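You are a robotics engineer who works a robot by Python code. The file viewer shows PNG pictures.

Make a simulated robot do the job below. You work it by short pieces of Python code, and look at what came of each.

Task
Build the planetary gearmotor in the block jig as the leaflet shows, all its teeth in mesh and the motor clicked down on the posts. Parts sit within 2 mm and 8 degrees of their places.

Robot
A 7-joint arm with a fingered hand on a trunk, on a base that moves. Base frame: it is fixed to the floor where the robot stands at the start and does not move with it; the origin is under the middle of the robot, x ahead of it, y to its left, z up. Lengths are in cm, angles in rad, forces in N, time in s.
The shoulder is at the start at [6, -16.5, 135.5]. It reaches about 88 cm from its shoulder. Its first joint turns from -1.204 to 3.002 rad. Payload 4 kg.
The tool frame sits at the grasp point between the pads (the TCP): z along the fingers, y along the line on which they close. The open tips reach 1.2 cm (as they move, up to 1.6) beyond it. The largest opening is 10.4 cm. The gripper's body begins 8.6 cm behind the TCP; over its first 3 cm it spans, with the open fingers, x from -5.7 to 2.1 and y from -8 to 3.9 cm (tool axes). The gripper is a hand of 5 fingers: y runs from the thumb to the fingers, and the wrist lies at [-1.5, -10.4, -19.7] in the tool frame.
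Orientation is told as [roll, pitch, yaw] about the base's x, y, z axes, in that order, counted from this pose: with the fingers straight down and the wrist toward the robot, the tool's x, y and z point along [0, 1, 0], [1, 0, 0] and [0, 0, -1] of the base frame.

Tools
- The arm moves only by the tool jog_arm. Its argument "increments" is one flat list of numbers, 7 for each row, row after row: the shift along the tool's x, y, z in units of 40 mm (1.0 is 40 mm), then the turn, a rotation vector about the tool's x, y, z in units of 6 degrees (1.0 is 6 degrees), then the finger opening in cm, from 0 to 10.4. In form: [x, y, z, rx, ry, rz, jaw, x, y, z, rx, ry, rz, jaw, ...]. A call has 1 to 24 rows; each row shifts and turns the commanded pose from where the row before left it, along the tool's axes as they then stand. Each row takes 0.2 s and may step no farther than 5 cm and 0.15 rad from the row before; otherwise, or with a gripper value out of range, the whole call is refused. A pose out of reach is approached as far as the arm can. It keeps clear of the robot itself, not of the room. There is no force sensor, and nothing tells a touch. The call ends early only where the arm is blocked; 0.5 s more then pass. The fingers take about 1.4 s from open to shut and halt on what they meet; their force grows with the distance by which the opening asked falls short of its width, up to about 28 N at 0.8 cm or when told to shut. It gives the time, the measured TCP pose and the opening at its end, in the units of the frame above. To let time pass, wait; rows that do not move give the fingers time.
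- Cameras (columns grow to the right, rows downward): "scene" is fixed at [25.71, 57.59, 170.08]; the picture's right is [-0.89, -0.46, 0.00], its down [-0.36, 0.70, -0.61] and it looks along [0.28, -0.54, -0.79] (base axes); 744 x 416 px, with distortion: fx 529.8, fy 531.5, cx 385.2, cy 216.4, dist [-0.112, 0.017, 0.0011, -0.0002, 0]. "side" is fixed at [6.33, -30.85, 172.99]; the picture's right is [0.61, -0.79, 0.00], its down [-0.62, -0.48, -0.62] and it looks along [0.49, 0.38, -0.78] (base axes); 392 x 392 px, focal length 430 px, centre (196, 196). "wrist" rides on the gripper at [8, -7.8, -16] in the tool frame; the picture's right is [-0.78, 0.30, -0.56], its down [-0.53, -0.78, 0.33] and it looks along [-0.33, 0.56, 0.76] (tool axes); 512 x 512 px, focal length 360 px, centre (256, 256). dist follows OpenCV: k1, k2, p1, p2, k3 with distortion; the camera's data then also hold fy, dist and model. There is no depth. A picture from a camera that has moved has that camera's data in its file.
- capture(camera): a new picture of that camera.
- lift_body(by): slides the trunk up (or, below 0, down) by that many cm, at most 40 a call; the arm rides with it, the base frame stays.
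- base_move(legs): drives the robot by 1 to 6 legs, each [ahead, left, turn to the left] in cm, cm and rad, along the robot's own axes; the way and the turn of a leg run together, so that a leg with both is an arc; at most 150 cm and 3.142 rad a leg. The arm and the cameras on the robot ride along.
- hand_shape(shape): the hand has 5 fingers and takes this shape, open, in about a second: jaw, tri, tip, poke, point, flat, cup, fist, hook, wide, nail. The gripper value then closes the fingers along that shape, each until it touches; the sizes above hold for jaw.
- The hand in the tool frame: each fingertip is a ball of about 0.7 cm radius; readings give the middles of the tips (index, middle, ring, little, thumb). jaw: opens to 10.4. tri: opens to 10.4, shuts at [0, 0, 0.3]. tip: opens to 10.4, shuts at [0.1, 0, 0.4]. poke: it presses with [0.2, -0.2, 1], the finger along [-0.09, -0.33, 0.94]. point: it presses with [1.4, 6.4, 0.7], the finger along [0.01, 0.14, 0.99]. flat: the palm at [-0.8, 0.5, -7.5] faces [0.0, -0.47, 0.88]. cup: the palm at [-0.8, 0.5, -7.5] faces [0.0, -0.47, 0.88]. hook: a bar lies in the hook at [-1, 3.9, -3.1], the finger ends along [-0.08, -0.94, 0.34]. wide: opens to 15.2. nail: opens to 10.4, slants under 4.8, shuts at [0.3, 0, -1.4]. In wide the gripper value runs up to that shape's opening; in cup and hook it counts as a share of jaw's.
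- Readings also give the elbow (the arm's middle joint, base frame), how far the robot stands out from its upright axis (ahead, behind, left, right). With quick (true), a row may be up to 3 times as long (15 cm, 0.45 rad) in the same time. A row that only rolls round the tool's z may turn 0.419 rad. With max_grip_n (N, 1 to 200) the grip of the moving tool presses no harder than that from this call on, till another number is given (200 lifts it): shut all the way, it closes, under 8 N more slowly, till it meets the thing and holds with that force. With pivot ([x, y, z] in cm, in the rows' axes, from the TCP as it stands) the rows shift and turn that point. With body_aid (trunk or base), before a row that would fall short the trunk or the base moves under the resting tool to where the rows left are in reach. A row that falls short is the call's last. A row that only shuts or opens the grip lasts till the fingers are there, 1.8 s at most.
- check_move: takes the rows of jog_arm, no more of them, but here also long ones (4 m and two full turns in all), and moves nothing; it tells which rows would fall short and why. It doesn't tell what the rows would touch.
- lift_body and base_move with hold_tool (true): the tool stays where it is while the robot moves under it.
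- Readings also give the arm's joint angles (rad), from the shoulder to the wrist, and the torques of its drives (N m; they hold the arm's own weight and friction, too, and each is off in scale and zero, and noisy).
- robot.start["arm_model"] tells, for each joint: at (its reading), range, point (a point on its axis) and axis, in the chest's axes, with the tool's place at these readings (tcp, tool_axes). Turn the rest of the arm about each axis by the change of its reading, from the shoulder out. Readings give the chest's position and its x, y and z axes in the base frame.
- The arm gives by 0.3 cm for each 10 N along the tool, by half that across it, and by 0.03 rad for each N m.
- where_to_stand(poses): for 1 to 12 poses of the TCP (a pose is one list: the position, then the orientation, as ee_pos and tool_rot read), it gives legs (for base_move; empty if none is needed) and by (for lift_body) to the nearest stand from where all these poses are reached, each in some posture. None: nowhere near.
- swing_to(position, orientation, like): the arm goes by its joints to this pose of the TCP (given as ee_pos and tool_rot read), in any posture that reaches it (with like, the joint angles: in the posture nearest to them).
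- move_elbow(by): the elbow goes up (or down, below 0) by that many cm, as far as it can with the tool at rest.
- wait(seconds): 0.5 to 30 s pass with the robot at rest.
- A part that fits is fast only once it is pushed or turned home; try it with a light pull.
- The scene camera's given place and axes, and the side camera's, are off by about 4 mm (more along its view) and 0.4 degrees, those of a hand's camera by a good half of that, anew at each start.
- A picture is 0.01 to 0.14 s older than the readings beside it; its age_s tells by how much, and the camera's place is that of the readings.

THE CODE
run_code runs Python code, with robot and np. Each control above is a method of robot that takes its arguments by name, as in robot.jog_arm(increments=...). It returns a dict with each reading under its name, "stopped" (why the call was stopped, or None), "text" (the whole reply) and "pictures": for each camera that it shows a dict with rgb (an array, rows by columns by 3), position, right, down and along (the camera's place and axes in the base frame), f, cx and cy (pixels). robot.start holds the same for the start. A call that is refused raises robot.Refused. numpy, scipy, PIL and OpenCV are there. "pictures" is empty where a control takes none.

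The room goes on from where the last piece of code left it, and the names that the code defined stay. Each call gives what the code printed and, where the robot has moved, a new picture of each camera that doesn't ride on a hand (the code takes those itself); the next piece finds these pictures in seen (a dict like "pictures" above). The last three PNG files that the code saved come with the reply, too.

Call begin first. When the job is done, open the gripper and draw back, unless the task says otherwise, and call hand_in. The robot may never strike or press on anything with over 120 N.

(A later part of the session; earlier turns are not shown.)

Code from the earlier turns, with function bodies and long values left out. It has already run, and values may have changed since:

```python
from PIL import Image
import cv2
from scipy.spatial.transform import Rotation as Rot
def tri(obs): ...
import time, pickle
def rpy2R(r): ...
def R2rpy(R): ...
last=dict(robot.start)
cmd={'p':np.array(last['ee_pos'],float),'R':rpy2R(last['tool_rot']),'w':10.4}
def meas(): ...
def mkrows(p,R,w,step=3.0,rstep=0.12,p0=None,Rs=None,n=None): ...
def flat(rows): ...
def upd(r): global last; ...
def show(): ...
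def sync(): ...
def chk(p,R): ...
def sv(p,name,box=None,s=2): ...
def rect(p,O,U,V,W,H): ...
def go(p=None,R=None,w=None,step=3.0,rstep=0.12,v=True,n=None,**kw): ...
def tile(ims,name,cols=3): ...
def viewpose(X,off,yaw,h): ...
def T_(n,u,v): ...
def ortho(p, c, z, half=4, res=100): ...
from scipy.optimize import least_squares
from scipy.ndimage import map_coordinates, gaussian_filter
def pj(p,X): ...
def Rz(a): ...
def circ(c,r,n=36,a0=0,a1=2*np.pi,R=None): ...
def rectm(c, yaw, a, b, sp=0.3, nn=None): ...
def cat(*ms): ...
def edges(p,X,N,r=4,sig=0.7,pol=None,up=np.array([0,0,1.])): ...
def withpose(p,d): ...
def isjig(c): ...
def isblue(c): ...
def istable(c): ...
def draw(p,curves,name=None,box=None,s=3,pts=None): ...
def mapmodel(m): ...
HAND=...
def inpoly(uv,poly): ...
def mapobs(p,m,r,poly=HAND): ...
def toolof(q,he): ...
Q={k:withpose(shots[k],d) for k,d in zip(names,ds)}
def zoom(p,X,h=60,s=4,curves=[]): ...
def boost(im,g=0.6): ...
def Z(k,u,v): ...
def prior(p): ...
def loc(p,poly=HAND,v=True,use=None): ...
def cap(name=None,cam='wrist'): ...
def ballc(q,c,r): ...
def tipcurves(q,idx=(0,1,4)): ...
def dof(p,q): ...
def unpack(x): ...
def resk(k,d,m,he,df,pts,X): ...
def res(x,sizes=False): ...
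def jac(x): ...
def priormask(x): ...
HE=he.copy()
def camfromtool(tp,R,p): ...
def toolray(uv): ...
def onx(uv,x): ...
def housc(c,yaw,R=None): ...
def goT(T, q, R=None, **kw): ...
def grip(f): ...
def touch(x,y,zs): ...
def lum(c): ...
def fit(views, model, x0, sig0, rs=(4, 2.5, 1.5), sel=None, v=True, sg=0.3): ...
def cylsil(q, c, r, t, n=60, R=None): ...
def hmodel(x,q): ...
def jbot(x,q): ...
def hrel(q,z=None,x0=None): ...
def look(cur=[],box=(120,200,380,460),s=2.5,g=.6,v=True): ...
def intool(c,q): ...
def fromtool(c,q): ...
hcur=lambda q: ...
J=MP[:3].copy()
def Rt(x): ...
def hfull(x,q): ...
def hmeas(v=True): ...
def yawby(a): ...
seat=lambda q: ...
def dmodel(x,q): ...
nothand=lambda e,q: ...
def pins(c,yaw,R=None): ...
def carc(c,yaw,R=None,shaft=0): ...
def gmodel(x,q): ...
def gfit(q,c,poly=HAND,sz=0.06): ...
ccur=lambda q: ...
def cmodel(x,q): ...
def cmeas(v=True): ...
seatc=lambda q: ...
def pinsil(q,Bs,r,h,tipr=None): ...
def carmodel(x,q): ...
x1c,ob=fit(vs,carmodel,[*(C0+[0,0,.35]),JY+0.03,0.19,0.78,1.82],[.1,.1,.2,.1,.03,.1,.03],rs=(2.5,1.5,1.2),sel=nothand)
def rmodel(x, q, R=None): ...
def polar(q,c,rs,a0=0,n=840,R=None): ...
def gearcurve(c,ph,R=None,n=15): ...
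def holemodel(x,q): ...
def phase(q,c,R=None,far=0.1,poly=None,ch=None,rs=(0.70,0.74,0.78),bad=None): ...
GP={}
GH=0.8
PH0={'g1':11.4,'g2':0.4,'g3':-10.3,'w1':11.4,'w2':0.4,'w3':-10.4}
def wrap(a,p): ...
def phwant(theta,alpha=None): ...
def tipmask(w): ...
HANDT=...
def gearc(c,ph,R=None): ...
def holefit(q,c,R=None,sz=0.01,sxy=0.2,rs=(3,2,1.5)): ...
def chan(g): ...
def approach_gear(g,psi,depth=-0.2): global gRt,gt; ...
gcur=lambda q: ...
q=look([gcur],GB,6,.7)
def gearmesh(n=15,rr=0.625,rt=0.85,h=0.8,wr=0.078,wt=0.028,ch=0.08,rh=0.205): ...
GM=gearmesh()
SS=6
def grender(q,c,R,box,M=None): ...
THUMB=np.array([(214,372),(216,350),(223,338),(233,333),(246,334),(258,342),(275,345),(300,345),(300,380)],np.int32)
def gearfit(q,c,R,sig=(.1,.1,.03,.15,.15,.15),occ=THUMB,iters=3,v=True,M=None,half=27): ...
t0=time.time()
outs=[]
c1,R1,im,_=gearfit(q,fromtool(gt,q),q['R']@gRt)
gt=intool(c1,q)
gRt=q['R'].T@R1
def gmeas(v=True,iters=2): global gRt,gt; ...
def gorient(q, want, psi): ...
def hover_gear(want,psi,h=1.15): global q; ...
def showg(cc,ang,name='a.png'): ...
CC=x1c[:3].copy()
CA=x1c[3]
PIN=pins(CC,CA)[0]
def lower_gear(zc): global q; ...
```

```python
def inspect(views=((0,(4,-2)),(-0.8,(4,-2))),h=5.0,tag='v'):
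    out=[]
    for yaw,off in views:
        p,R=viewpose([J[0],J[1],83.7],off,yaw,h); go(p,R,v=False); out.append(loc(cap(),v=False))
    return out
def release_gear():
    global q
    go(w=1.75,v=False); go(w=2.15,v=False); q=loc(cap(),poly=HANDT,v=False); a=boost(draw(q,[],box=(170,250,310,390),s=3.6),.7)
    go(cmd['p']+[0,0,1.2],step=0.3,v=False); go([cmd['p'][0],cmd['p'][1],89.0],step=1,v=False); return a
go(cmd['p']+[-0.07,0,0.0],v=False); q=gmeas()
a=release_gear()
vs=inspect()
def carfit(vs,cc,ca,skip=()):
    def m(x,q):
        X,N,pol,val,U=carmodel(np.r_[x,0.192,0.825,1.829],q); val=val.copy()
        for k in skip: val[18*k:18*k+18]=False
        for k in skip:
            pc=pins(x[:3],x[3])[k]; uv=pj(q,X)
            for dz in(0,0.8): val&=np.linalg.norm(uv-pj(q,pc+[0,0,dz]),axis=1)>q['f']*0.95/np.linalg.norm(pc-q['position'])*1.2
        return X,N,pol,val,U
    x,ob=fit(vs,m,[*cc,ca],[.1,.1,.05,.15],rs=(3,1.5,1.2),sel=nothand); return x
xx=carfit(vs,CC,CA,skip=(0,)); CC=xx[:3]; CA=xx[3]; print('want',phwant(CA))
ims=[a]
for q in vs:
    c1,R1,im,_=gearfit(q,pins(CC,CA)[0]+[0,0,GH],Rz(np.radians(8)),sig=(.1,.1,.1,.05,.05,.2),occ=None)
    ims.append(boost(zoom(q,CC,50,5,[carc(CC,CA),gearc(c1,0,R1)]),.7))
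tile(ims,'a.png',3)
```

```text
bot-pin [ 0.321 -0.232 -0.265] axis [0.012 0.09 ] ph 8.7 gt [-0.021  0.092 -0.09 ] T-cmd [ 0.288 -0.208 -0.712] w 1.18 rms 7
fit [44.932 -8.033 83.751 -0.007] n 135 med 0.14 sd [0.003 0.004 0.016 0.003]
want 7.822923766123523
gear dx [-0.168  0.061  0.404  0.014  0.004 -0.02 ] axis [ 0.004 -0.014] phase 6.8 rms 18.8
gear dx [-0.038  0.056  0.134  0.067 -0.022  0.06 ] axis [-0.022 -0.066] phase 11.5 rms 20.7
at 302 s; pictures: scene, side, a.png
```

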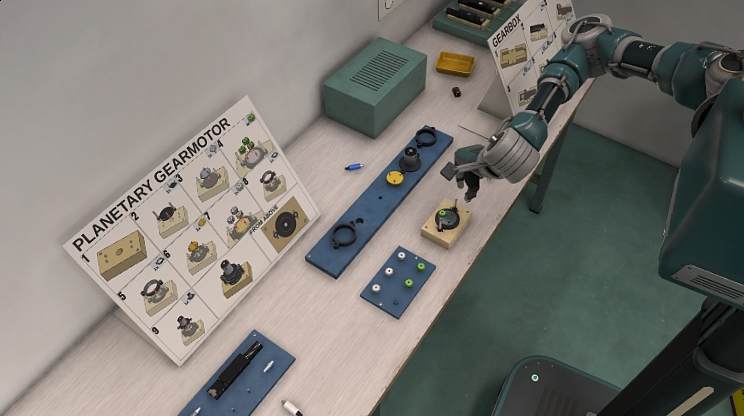

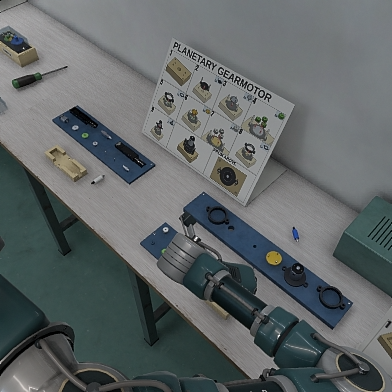

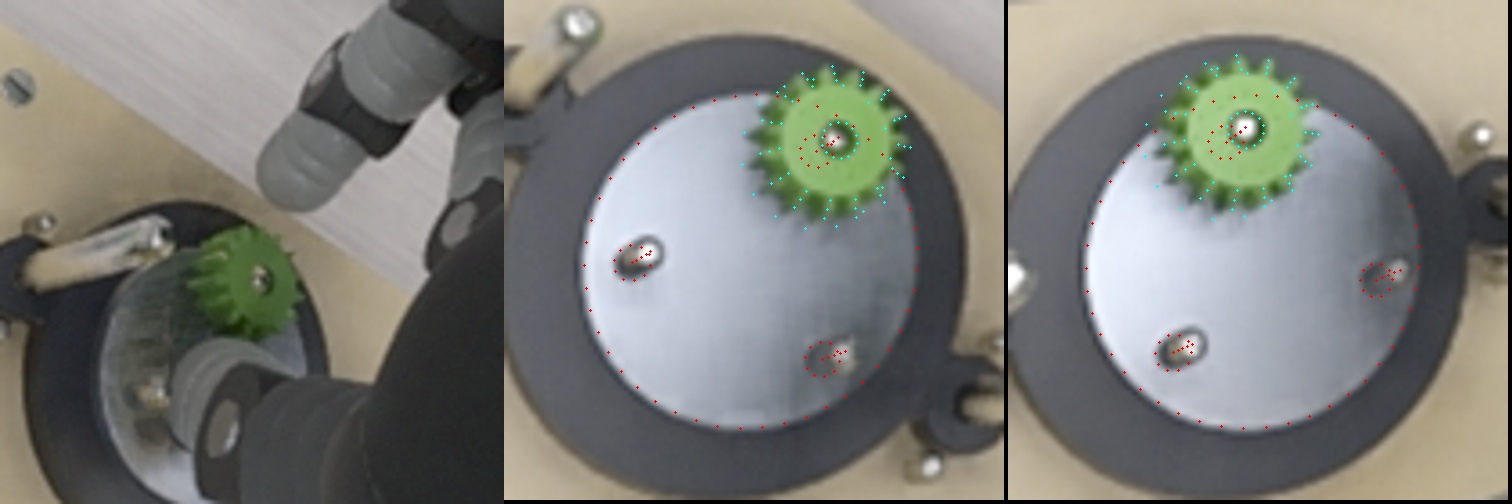

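```python
_loc=loc
def loc(p,poly=HAND,v=True,use=None):
    q=_loc(p,poly,v,use); q0=prior(p); T0,_=toolof(q0,HE)
    if np.linalg.norm(q['T']-T0)>0.3:
        print('loc doubtful',q['T']-T0,len(q['obs'])); q2=_loc(p,poly,v,[0,1])
        q=q2 if np.linalg.norm(q2['T']-T0)<0.3 else dict(q0,T=T0,R=toolof(q0,HE)[1],obs=np.zeros((0,2)))
    return q
def topfit(vs,c,sz=0.02):
    m=lambda x,q:(*circ(x[:3],x[3],30),-np.ones(3)/1.7,np.ones(30,bool))
    def m2(x,q):
        X,N=circ(x[:3],x[3],20); return X,N,np.array([-.3,1,-.3]),np.ones(20,bool)
    x,ob=fit(vs,m2,[*c,0.21],[.08,.08,sz,.02],rs=(1.5,1.2),v=False); return x[:3]
def planets(vs,cc,ca,ks,ch=[-0.5,1,-0.5]):
    out=[]
    for k in ks:
        c=pins(cc,ca)[k]+[0,0,GH]; best=None
        for dx in np.arange(-0.06,0.061,0.02):
            for dy in np.arange(-0.06,0.061,0.02):
                r=[phase(q,c+[dx,dy,0],far=0.5,ch=ch) for q in vs]; F=sum(a*np.exp(15j*p) for p,a in r)
                if best is None or abs(F)>best[0]: best=(abs(F),dx,dy,np.degrees(np.angle(F)/15),[round(float(np.degrees(p)),1) for p,a in r])
        out.append(best[3]); print('planet',k,'off %.2f %.2f phase %.1f'%best[1:4],best[4],'want %.1f'%phwant(ca),'amp %.1f'%best[0])
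    return out
planets(vs,CC,CA,[0])
def pick_gear(g,psi_place,want,depth=-0.2,f=4):
    global q,gt,gRt
    psi_pick=psi_place-wrap(want-PH0[g],24); print('pick yaw',psi_pick)
    go([cmd['p'][0],cmd['p'][1],max(cmd['p'][2],89)],v=False)
    q=approach_gear(g,np.radians(psi_pick),depth)
    go(w=2.0,v=False,max_grip_n=f); grip(f)
    go(cmd['p']+[0,0,0.6],step=0.2,v=False); go(cmd['p']+[0,0,1.5],step=0.5,v=False)
    q=loc(cap(),poly=HANDT,v=False); best=None
    for d in(-8,0,8):
        r=gearfit(q,fromtool(gt,q),q['R']@gRt@Rz(np.radians(d)),sig=(.1,.1,.015,.15,.15,.15))
        if best is None or r[3]<best[3]: best=r
    gt=intool(best[0],q); gRt=q['R'].T@best[1]; print('gt',gt,'w',last['width']); Image.fromarray(best[2]).save('b.png')
pick_gear('g2',20,phwant(CA))
```

```text
planet 0 off -0.04 0.02 phase 10.8 [10.6, 11.0] want 7.8 amp 21.8
pick yaw 12.577076233876475
err [0.025 0.059 0.062] seen [-0.003  0.002  0.   ] 20 [0.007 0.001 0.218]
err [ 0.034 -0.035  0.014] seen [-0.014 -0.003  0.   ] 20 [0.008 0.    0.218]
grip 4 w 1.93 [[0.09, 1.28, 0.22], [-0.89, -0.4, -5.47], [-2.52, -0.44, -6.24], [-3.55, -0.56, -6.8], [0.02, -1.5, 0.19]] None
gear dx [ 0.109 -0.059 -0.007  0.026  0.042  0.213] axis [ 0.042 -0.025] phase 4.6 rms 8.0
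gear dx [ 0.101 -0.047 -0.006  0.037  0.008  0.108] axis [ 0.007 -0.036] phase 6.6 rms 8.1
gear dx [ 0.09  -0.042  0.     0.046 -0.024 -0.011] axis [-0.025 -0.046] phase 7.8 rms 8.1
gt [-0.047  0.058 -0.179] w 1.9
at 312 s; pictures: scene, side, b.png
```

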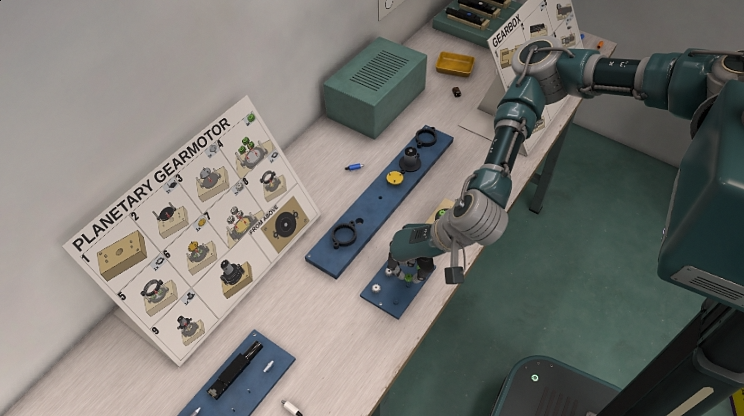

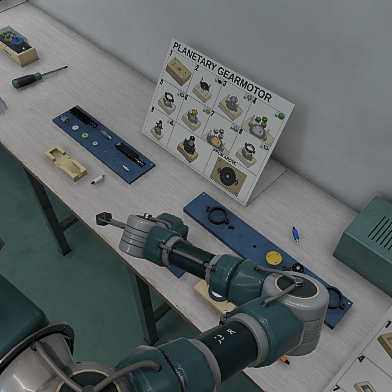

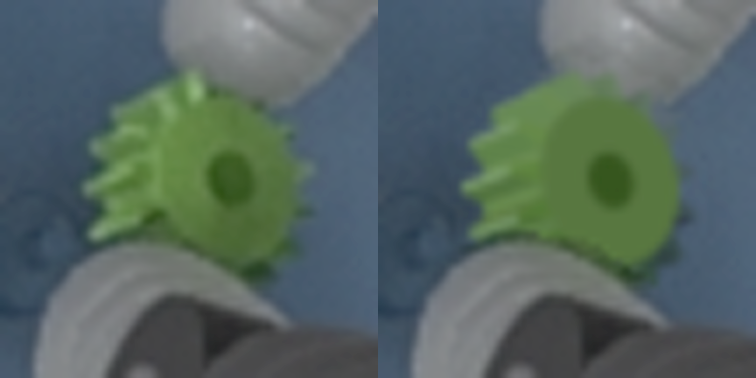

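```python
def refine_hand():
    global q,gt,gRt
    go([cmd['p'][0],cmd['p'][1],89.3],step=1.5,v=False); go([50.5,1.0,89.3],step=2,v=False)
    q=loc(cap(),poly=HANDT,v=False); best=None
    for d in(-5,0,5):
        r=gearfit(q,fromtool(gt,q),q['R']@gRt@Rz(np.radians(d)),sig=(.1,.1,.01,.15,.15,.15),iters=4)
        if best is None or r[3]<best[3]: best=r
    gt=intool(best[0],q); gRt=q['R'].T@best[1]; print('gt',gt,'w',last['width']); Image.fromarray(best[2]).save('b.png')
refine_hand()
PIN=pins(CC,CA)[1]
hover_gear(9.3,18); showg(CC,CA)
```

```text
gear dx [-0.019  0.05  -0.025 -0.144 -0.065  0.027] axis [-0.022  0.12 ] phase 1.1 rms 12.5
gear dx [ 0.031 -0.017 -0.032  0.047 -0.043  0.043] axis [-0.   -0.07] phase 7.2 rms 12.3
gear dx [ 0.016 -0.011 -0.01   0.039 -0.06  -0.034] axis [-0.017 -0.063] phase 7.8 rms 12.3
gt [-0.07   0.085 -0.147] w 1.9
rpy deg [-3.59   0.969 14.585]
bot-pin [-0.016 -0.475  2.489] axis [0.149 0.354] ph 7.7 gt [-0.153  0.14  -0.169] T-cmd [-0.07  -0.156 -0.148] w 1.9 rms 14
rpy deg [ 14.997 -12.694  14.325]
bot-pin [0.034 0.308 1.105] axis [-0.049 -0.108] ph -4.3 gt [-0.02   0.084 -0.155] T-cmd [ 0.015 -0.049 -0.207] w 1.9 rms 12
bot-pin [0.084 0.384 1.205] axis [-0.167 -0.326] ph 10.2 gt [ 0.032  0.094 -0.138] T-cmd [-0.     0.028 -0.19 ] w 1.9 rms 12
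bot-pin [-0.008 -0.021  1.125] axis [-0.072 -0.291] ph 8.8 gt [-0.031  0.064 -0.165] T-cmd [ 0.06   0.013 -0.213] w 1.9 rms 10
at 320 s; pictures: scene, side, b.png, a.png
```

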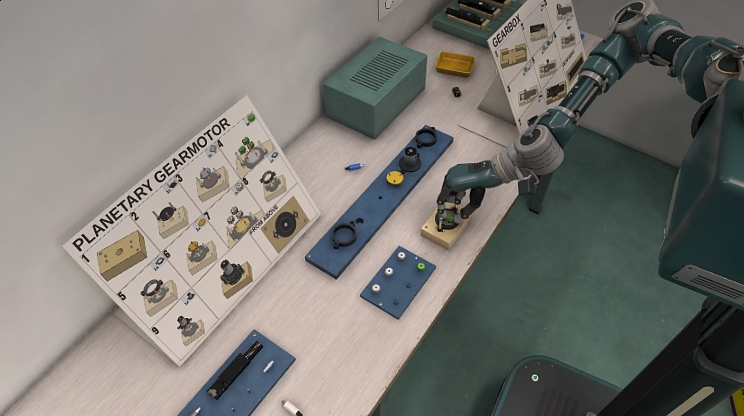

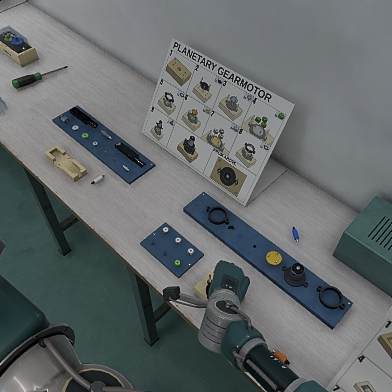

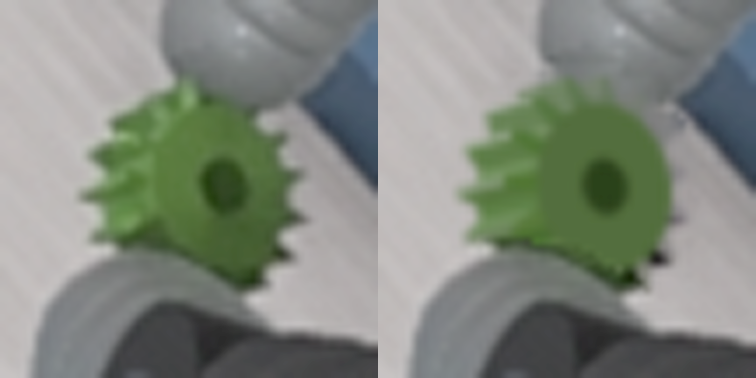

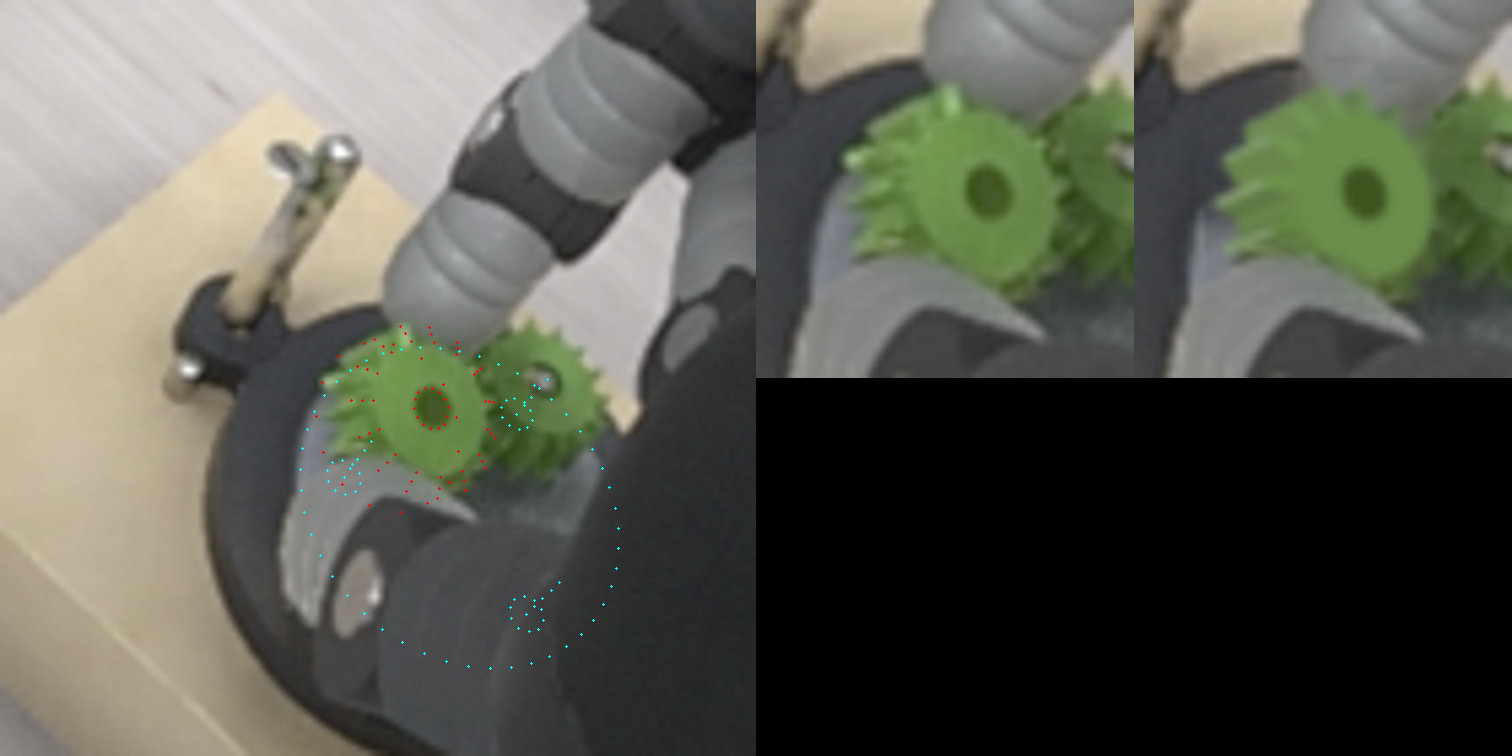

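```python
go([cmd['p'][0],cmd['p'][1],89.3],step=1,v=False); go([49.0,-1.5,89.3],[0,0,0.25],step=2,v=False)
SS=8
def gearfit(q,c,R,sig=(.1,.1,.03,.15,.15,.15),occ=THUMB,iters=3,v=True,M=None,half=27):
    u,vv=pj(q,c-0.4*R[:,2])[0]; box=np.array([int(u)-half,int(vv)-half,int(u)+half,int(vv)+half])
    img=np.ascontiguousarray(q['rgb'][box[1]:box[3],box[0]:box[2]]); sig=np.array(sig,float)
    om=np.zeros(img.shape[:2],'u1')
    for o in ([] if occ is None else occ if isinstance(occ,list) else [occ]): cv2.fillPoly(om,[(o-box[:2]).astype(np.int32)],1)
    pose=lambda x:(c+x[:3],Rot.from_rotvec([x[3],x[4],0]).as_matrix()@R@Rz(x[5]))
    x=np.zeros(6); I=grender(q,*pose(x),box,M)
    hull=cv2.dilate((I[...,0]>0.05).astype('u1'),np.ones((3,3),'u1'),iterations=2)
    alb=np.median(img[(I[...,1]>0.9)&(om==0)],0).astype(float)
    bg=cv2.inpaint(img,np.maximum(hull,om),3,cv2.INPAINT_TELEA).astype('f4'); mk=(hull>0)&(om==0); Y=img[mk].astype('f4'); Bg=bg[mk]
    co0=np.zeros(12); co0[0]=0.95; co0[2]=-0.4; lam=np.array([1,1,1,3,3,3,3,3,3,3,2,2.])*150
    an=alb/np.linalg.norm(alb); Wc=np.eye(3)*1.5-np.outer(an,an)*0.5
    def f(x,full=False):
        A=grender(q,*pose(x),box,M)[mk]; Yr=Y-(1-A[:,:1])*Bg; s2=alb@alb
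        co=np.linalg.solve(A.T@A*s2+np.diag(lam**2),A.T@(Yr@alb)+lam**2*co0); r=Yr-np.outer(A@co,alb)
        if full:
            out=img.copy(); out[mk]=np.clip(Y-r,0,255); return out
        Rm=np.zeros(img.shape,'f4'); Rm[mk]=r; Rm-=0.8*gaussian_filter(Rm,(2.5,2.5,0))
        return np.r_[(Rm[mk]@Wc).ravel()/25,x/sig]
    for k in range(3*iters):
        r0=f(x); st=np.array([.012,.012,.012,.03,.03,.02]); Jm=np.stack([(f(x+st[j]*np.eye(6)[j])-f(x-st[j]*np.eye(6)[j]))/(2*st[j]) for j in range(6)],1)
        dx=-np.linalg.lstsq(Jm,r0,rcond=None)[0]
        cs=[(f(x+a*dx)**2).sum() for a in(0,0.5,1,2)]; a=(0,0.5,1,2)[int(np.argmin(cs))]; x=x+a*dx
        if a==0: break
    c1,R1=pose(x); ph=np.degrees(np.arctan2(R1[1,0]-R1[0,1],R1[0,0]+R1[1,1])); cost=np.mean(f(x)[:-6]**2)
    if v: print('gear in tool',intool(c1,q),'axis',R1[:2,2],'phase %.1f'%wrap(ph,24),'rms %.2f'%(25*np.sqrt(cost)))
    big=lambda a:boost(cv2.resize(a,None,fx=7,fy=7,interpolation=cv2.INTER_CUBIC),.7)
    return c1,R1,np.hstack([big(img),big(f(x,True))]),cost
def refine_here(z=None):
    global q,gt,gRt
    q=loc(cap(),poly=HANDT,v=False); best=None
    c0,n=holefit(q,fromtool([gt[0],gt[1],gt[2] if z is None else z],q))
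    for d in(0,6,12,18):
        r=gearfit(q,c0,Rz(np.radians(d)),sig=(.04,.04,.01,.12,.12,.15),iters=3)
        if best is None or r[3]<best[3]: best=r
    best=gearfit(q,best[0],best[1],sig=(.04,.04,.01,.12,.12,.15),iters=3)
    gt=intool(best[0],q); gRt=q['R'].T@best[1]; print('gt',gt,'w',last['width'])
    tile([best[2],boost(draw(q,[gearc(best[0],0,best[1])],box=(220,290,280,350),s=12),.7)],'b.png',2)
gt=np.array([-0.05,0.06,-0.18]); refine_here()
```

```text
gear in tool [-0.152  0.069 -0.146] axis [ 0.062 -0.233] phase -11.4 rms 12.67
gear in tool [-0.133  0.05  -0.158] axis [ 0.027 -0.211] phase -11.5 rms 12.89
gear in tool [-0.138  0.063 -0.152] axis [ 0.042 -0.212] phase -11.8 rms 13.26
gear in tool [-0.152  0.056 -0.158] axis [ 0.051 -0.252] phase -11.1 rms 12.76
gear in tool [-0.165  0.069 -0.125] axis [ 0.041 -0.242] phase -11.1 rms 12.91
gt [-0.165  0.069 -0.125] w 1.9
at 323 s; pictures: scene, side, b.png
```

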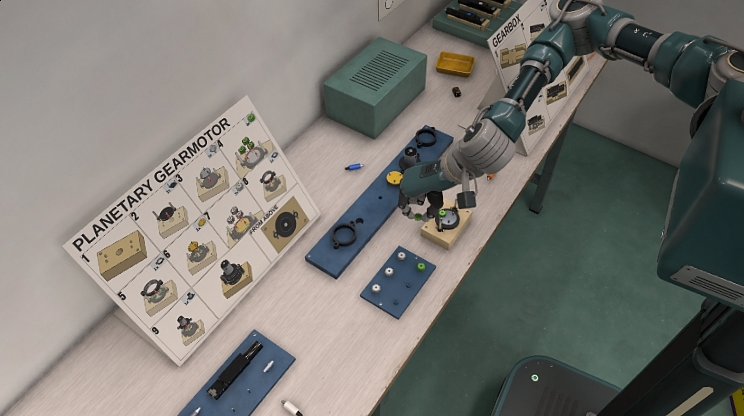

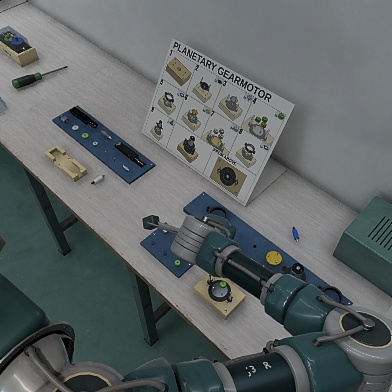

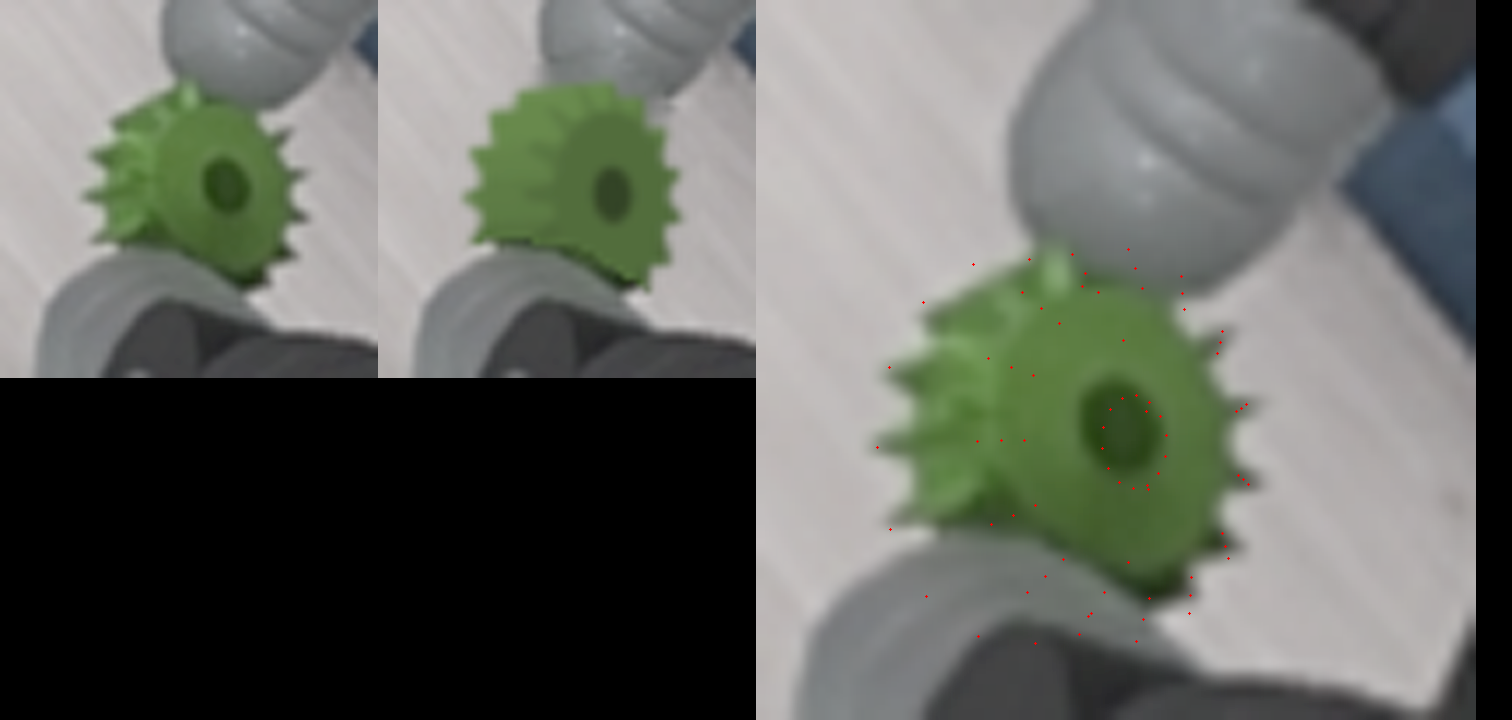

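```python
INDEX=np.array([(232,290),(234,312),(241,315),(250,315),(255,319),(262,318),(275,305),(275,290)],np.int32)
def gear_pnp(q,hole,far,near,z,org=(756,220,290,12)):
    cv=lambda a:(np.array(a,float)-[org[0],0])/org[3]+[org[1],org[2]]-0.5
    hole,far,near=cv(hole),cv(far),cv(near); best=None
    for d in range(0,24,4):
        def f(x):
            c=fromtool([x[0],x[1],z],q); R=Rot.from_rotvec([x[2],x[3],0]).as_matrix()@Rz(x[4]); a=np.arange(15)*2*np.pi/15
            out=[(pj(q,c)[0]-hole)/0.2]
            for pts,zz in((far,-0.08),(near,-0.72)):
                uv=pj(q,c+np.stack([x[5]*np.cos(a),x[5]*np.sin(a),0*a+zz],1)@R.T)
                for p_ in pts: k=np.argmin(np.linalg.norm(uv-p_,axis=1)); out.append((uv[k]-p_)/0.4)
            return np.r_[np.concatenate(out),x[2]/0.15,x[3]/0.15,(x[5]-0.85)/0.03]
        s=least_squares(f,[0,0,0,0,np.radians(d),0.85])
        if best is None or s.cost<best.cost: best=s
    x=best.x; R=Rot.from_rotvec([x[2],x[3],0]).as_matrix()@Rz(x[4]); print('pnp',x,'axis',R[:2,2],'phase %.1f'%wrap(np.degrees(x[4]),24),'cost',best.cost)
    return np.array([x[0],x[1],z]),R
t_,R_=gear_pnp(q,(1122,424),[(1226,338),(1260,404),(1262,482),(1243,549)],[(922,316),(886,375),(872,443),(886,524)],-0.18)
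ims=[]
for d in(0,6,12,18):
    r=gearfit(q,fromtool(t_,q),Rz(np.radians(d)),sig=(.02,.02,.005,.12,.12,.15),iters=3,occ=[THUMB,INDEX]); ims.append(r[2])
tile(ims[:2]+[boost(draw(q,[gearc(fromtool(t_,q),0,R_)],box=(220,290,280,350),s=12),.7)],'b.png',2)
```

```text
pnp [-0.046  0.084 -0.014  0.057  0.129  0.824] axis [0.057 0.014] phase 7.4 cost 1.8029711164355844
gear in tool [-0.141  0.045 -0.177] axis [ 0.037 -0.262] phase -10.6 rms 10.62
gear in tool [-0.146  0.044 -0.179] axis [ 0.045 -0.277] phase -10.3 rms 10.55
gear in tool [-0.143  0.046 -0.177] axis [ 0.043 -0.266] phase -10.6 rms 10.63
gear in tool [-0.145  0.046 -0.177] axis [ 0.04  -0.275] phase -10.1 rms 10.62
at 323 s; pictures: b.png
```

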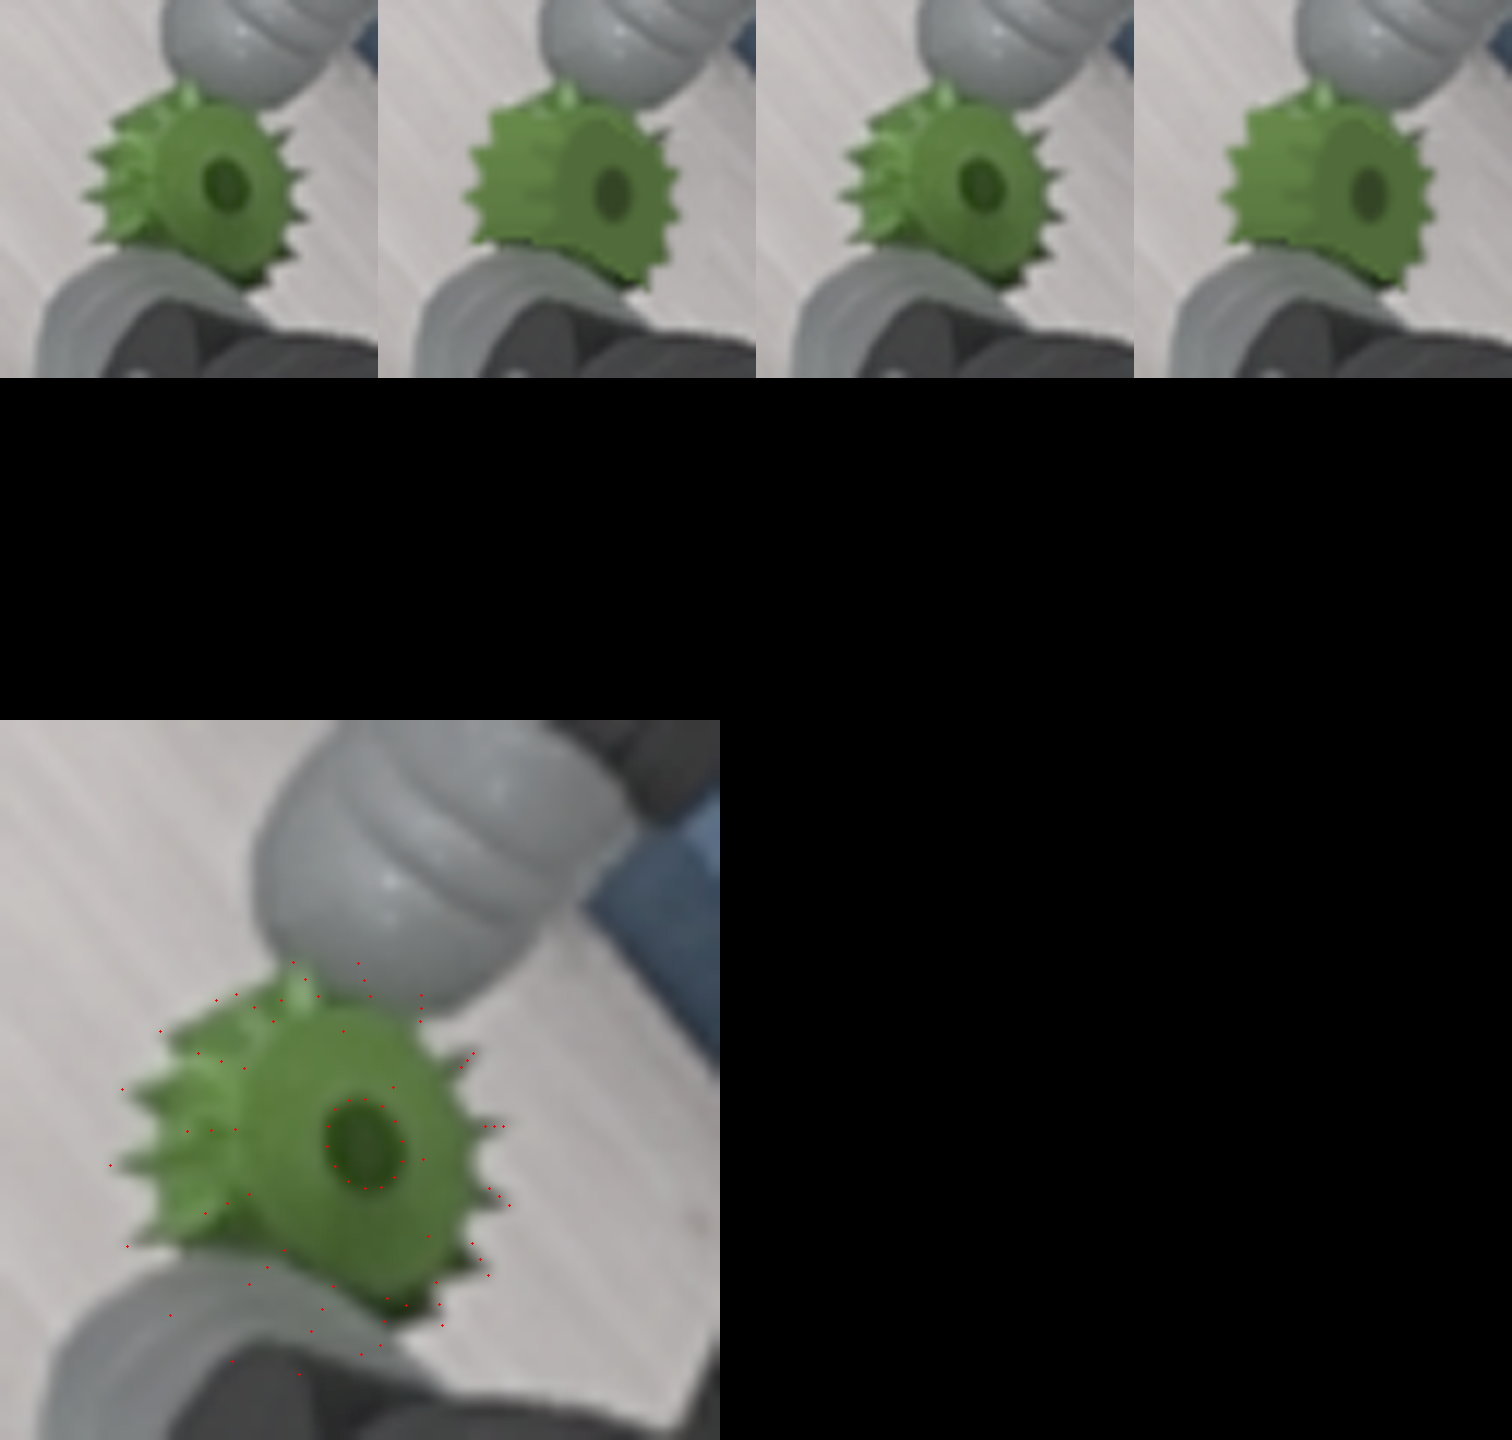

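```python
gt=t_.copy(); gRt=q['R'].T@R_
def gmeas(v=True,iters=None):
    global gt
    q=loc(cap(),poly=HANDT,v=False); R1=q['R']@gRt
    c1,n=holefit(q,fromtool(gt,q),R1,sz=0.002,sxy=0.1,rs=(2,1.5))
    if n>=12: gt=intool(c1,q)
    c1=fromtool(gt,q); q['gc']=c1; q['gR']=R1; q['bot']=c1-GH*R1[:,2]
    q['ph']=wrap(np.degrees(np.arctan2(R1[1,0]-R1[0,1],R1[0,0]+R1[1,1])),24)
    q['im']=boost(draw(q,[gearc(c1,0,R1)],box=(220,290,280,350),s=12),.7)
    if v: print('bot-pin',q['bot']-PIN,'axis',R1[:2,2],'ph %.1f'%q['ph'],'gt',gt,n,'T-cmd',q['T']-q['cp'],'w',last['width'])
    return q
hover_gear(9.3,18); showg(CC,CA)
```

```text
rpy deg [-0.03  -3.452 16.3  ]
bot-pin [ 0.058 -0.085  2.4  ] axis [ 0.001 -0.004] ph 9.4 gt [-0.045  0.074 -0.181] 20 T-cmd [-0.031 -0.116 -0.15 ] w 1.9
rpy deg [-0.03  -3.452 16.3  ]
bot-pin [0.032 0.046 1.086] axis [-0.003  0.002] ph 9.4 gt [-0.046  0.067 -0.181] 20 T-cmd [ 0.005 -0.065 -0.215] w 1.9
bot-pin [ 0.037 -0.103  1.164] axis [-0.003  0.003] ph 9.3 gt [-0.046  0.071 -0.181] 20 T-cmd [ 0.031 -0.18  -0.185] w 1.9
bot-pin [-0.002  0.057  1.137] axis [-0.002  0.003] ph 9.4 gt [-0.046  0.073 -0.181] 20 T-cmd [ 0.018 -0.098 -0.202] w 1.9
bot-pin [-0.036  0.037  1.177] axis [-0.003  0.003] ph 9.3 gt [-0.046  0.072 -0.181] 20 T-cmd [-0.016 -0.075 -0.171] w 1.9
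bot-pin [-0.042 -0.027  1.151] axis [-0.003  0.003] ph 9.4 gt [-0.046  0.071 -0.181] 20 T-cmd [-0.049 -0.111 -0.177] w 1.9
bot-pin [-0.035 -0.048  1.124] axis [-0.002  0.003] ph 9.4 gt [-0.046  0.069 -0.181] 20 T-cmd [-0.071 -0.152 -0.203] w 1.9
bot-pin [-0.031 -0.047  1.123] axis [-0.002  0.003] ph 9.4 gt [-0.047  0.07  -0.181] 20 T-cmd [-0.094 -0.186 -0.223] w 1.9
at 329 s; pictures: scene, side, a.png
```

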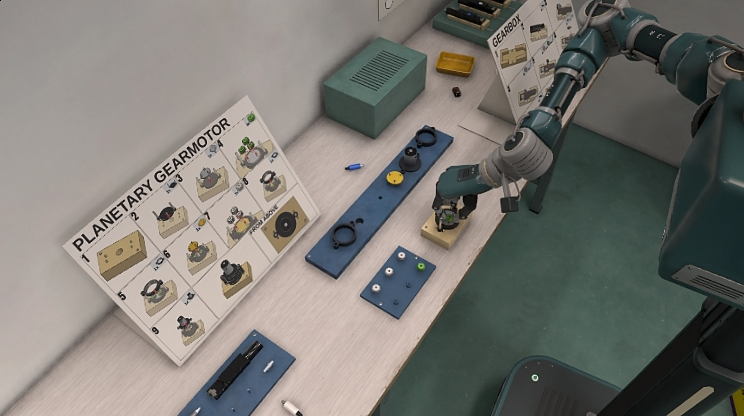

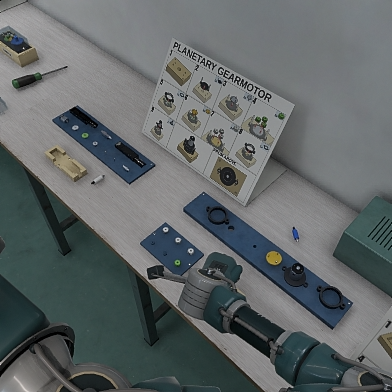

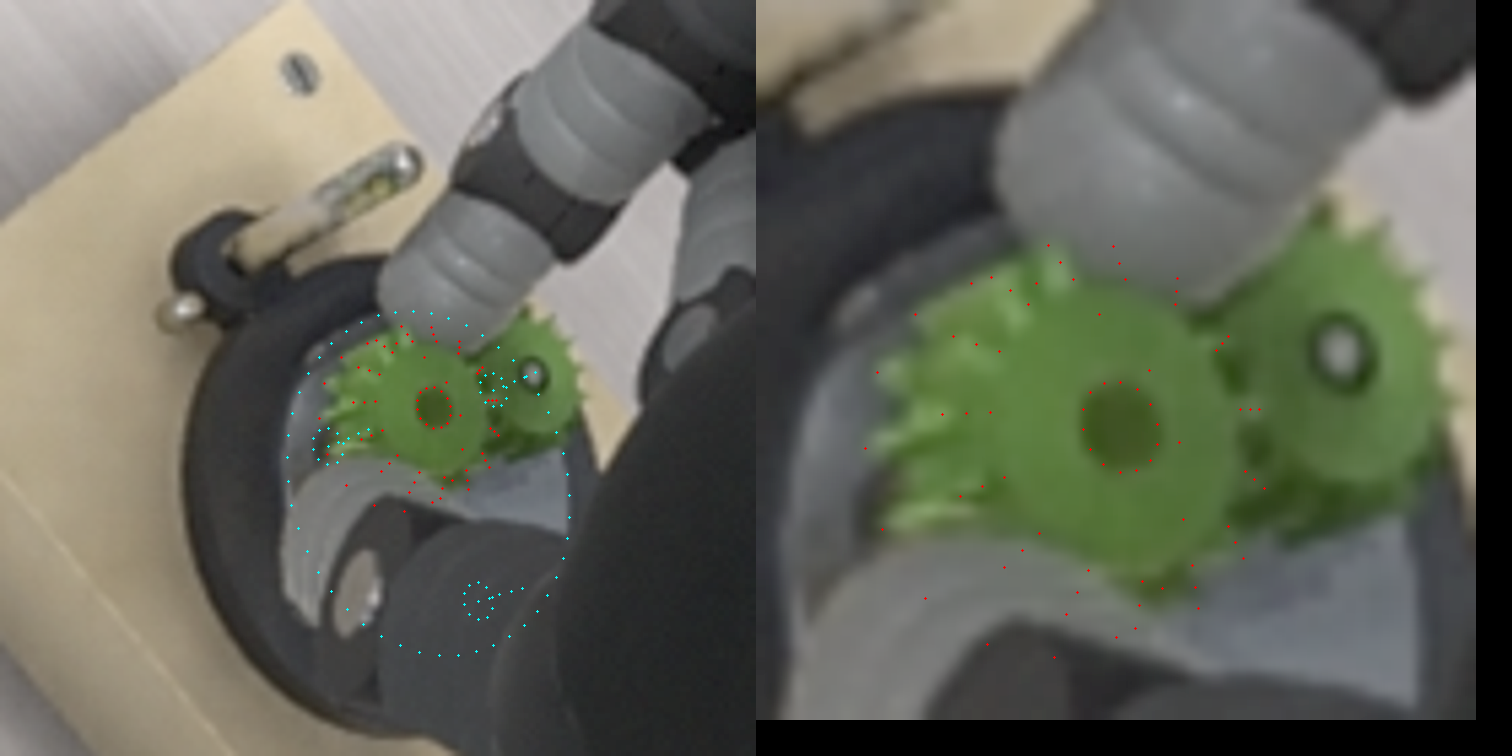

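```python
ok=lower_gear(CC[2]); print(ok); showg(CC,CA)
```

```text
bot-pin [0.006 0.049 0.929] axis [-0.002  0.002] ph 9.4 gt [-0.045  0.07  -0.181] 20 T-cmd [-0.072 -0.116 -0.217] w 1.9
bot-pin [ 0.112 -0.032  0.793] axis [-0.002  0.002] ph 9.4 gt [-0.055  0.072 -0.181] 20 T-cmd [ 0.032 -0.163 -0.153] w 1.9
bot-pin [ 0.004 -0.01   0.643] axis [-0.002  0.003] ph 9.4 gt [-0.052  0.074 -0.181] 20 T-cmd [-0.022 -0.16  -0.104] w 1.9
bot-pin [ 0.046 -0.001  0.479] axis [-0.003  0.003] ph 9.4 gt [-0.047  0.066 -0.181] 20 T-cmd [ 0.031 -0.156 -0.067] w 1.9
bot-pin [0.002 0.036 0.391] axis [-0.003  0.003] ph 9.4 gt [-0.053  0.071 -0.181] 20 T-cmd [-0.006 -0.115 -0.101] w 1.9
True
at 332 s; pictures: scene, side, a.png
```

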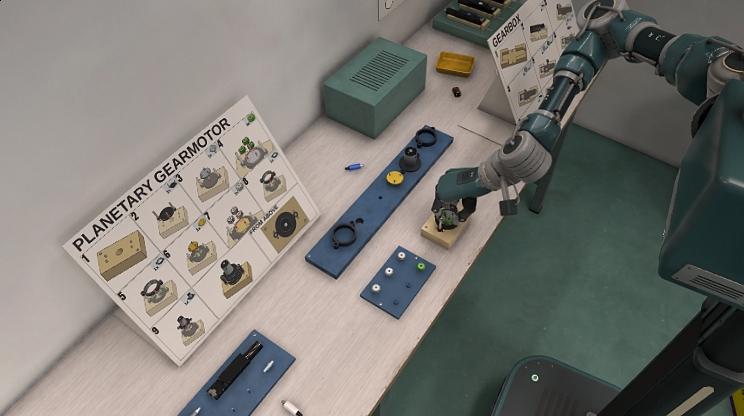

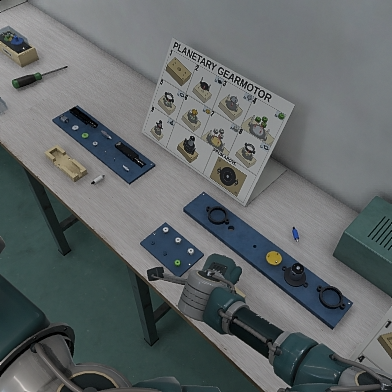

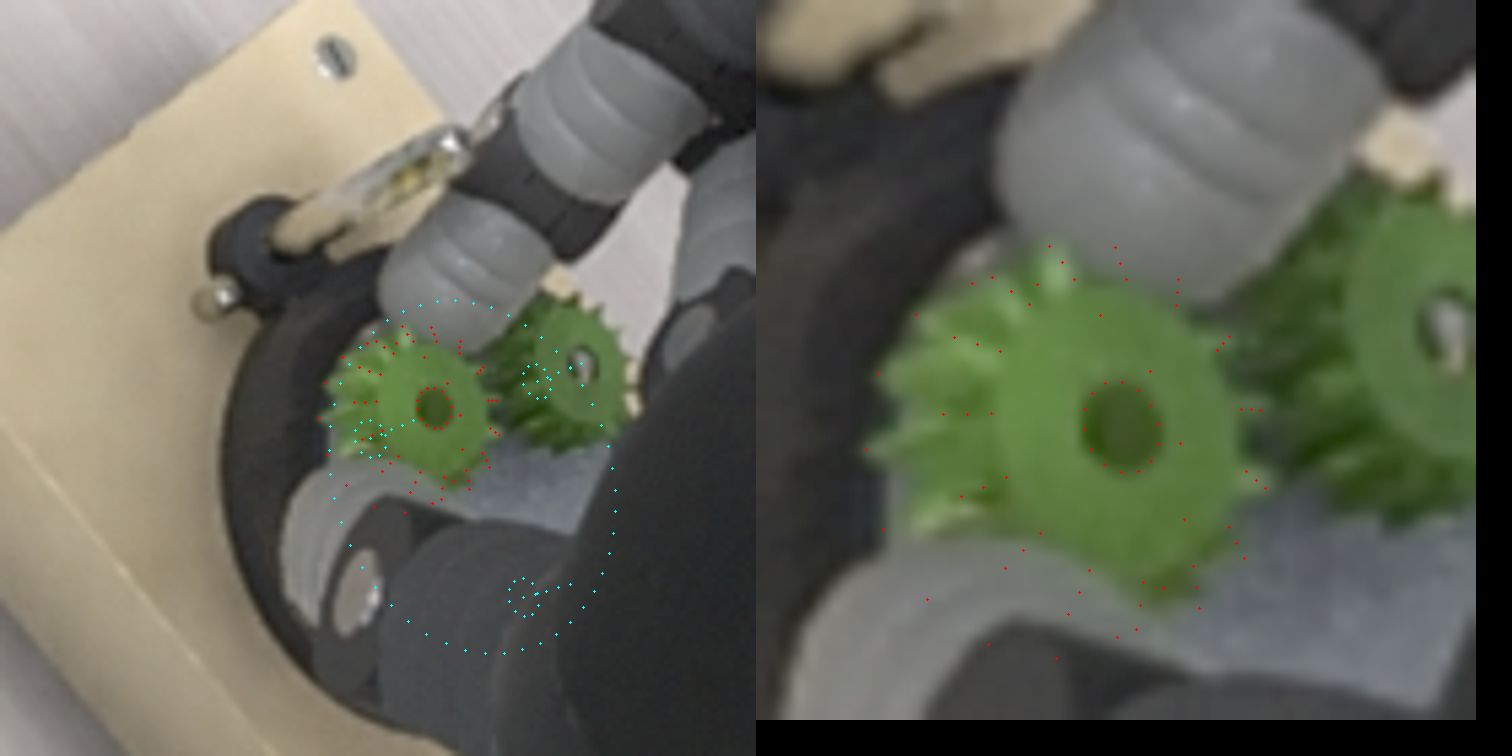

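```python
def release_gear(w=2.3):
    global q
    go(w=w,v=False); upd(robot.wait(seconds=0.5)); q=loc(cap(),poly=HANDT,v=False); a=boost(draw(q,[],box=(170,250,310,390),s=3.6),.7); print(last['width'],last['fingertips'])
    go(cmd['p']+[0,0,1.2],step=0.3,v=False); go([cmd['p'][0],cmd['p'][1],89.0],step=1,v=False); return a
a=release_gear(); vs=inspect()
xx=carfit(vs,CC,CA,skip=(0,1)); CC=xx[:3]; CA=xx[3]
phs=planets(vs,CC,CA,[0,1])
tile([a]+[boost(zoom(q,CC,50,5,[carc(CC,CA)]+[gearc(pins(CC,CA)[k]+[0,0,GH],np.radians(p))[:45] for k,p in enumerate(phs)]),.7) for q in vs],'a.png',3)
```

```text
2.28 [[0.0, 1.83, 0.37], [-0.78, -0.56, -4.88], [-2.45, -0.56, -5.66], [-3.64, -0.82, -6.2], [-0.09, -1.94, 0.44]]
fit [44.945 -8.044 83.753  0.01 ] n 78 med 0.12 sd [0.005 0.006 0.018 0.007]
planet 0 off -0.04 0.00 phase 11.7 [11.5, 11.9] want 6.1 amp 20.1
planet 1 off -0.04 0.02 phase -10.8 [-11.7, -9.9] want 6.1 amp 25.7
at 339 s; pictures: scene, side, a.png
```

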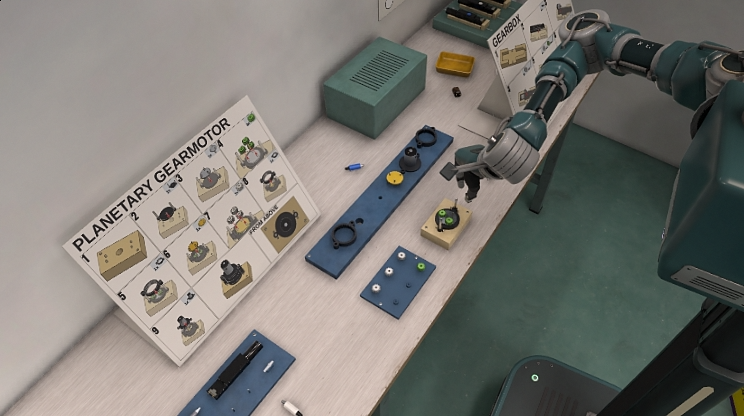

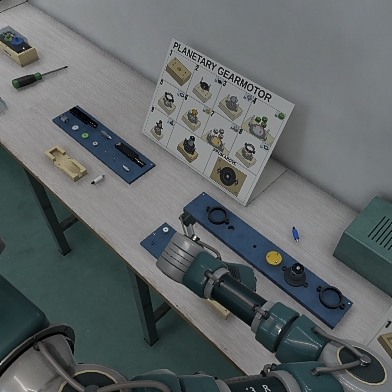

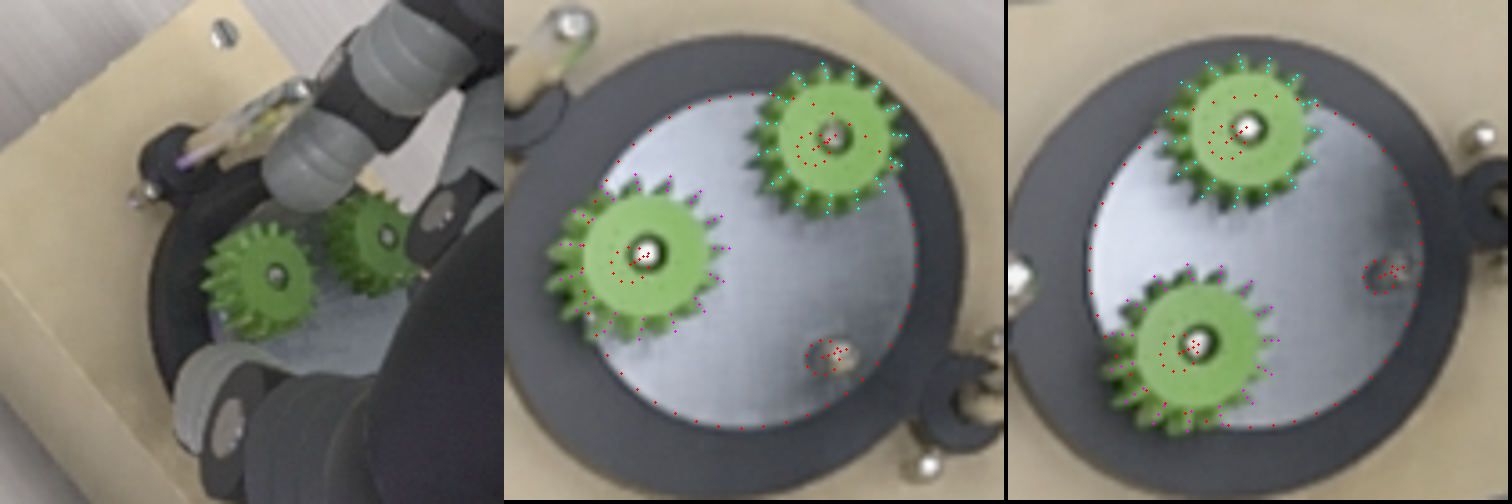

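```python
def pick_gear(g,psi_place,want,depth=-0.2,f=4,spin=0):
    global q,gt,gRt
    psi_pick=psi_place-wrap(want-PH0[g]-spin,24); print('pick yaw',psi_pick)
    go([cmd['p'][0],cmd['p'][1],max(cmd['p'][2],89)],v=False)
    q=approach_gear(g,np.radians(psi_pick),depth)
    go(w=2.0,v=False,max_grip_n=f); grip(f)
    go(cmd['p']+[0,0,0.6],step=0.2,v=False); go(cmd['p']+[0,0,1.5],step=0.5,v=False)
    go([cmd['p'][0],cmd['p'][1],89.3],step=1.5,v=False)
def present(p,rpy):
    global q
    go(p,rpy,step=2,v=False); upd(robot.wait(seconds=0.5)); q=loc(cap(),poly=HANDT,v=False); print(last['width'],last['fingertips'],gt)
    Image.fromarray(boost(draw(q,[],box=(220,290,280,350),s=16),.8)).save('b.png')
pick_gear('g3',-28,12.4,spin=5)
present([46.0,-1.0,89.3],[0,0,-0.49])
```

```text
pick yaw -21.700000000000003
err [-0.023  0.046  0.059] seen [-0.008  0.003  0.   ] 20 [ 0.004 -0.004 -0.378]
err [ 0.019 -0.051  0.021] seen [-0.004  0.005  0.   ] 20 [ 0.004 -0.004 -0.379]
grip 4 w 1.6 [[0.06, 1.36, 0.39], [-0.87, -0.34, -5.32], [-2.58, -0.76, -6.02], [-3.63, -0.78, -6.61], [-0.01, -1.38, 0.29]] None
1.68 [[0.06, 1.36, 0.39], [-0.93, -0.31, -5.5], [-2.5, -0.6, -6.19], [-3.61, -0.74, -6.77], [0.08, -1.47, 0.3]] [ 0.019 -0.051 -0.179]
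at 351 s; pictures: scene, side, b.png
```

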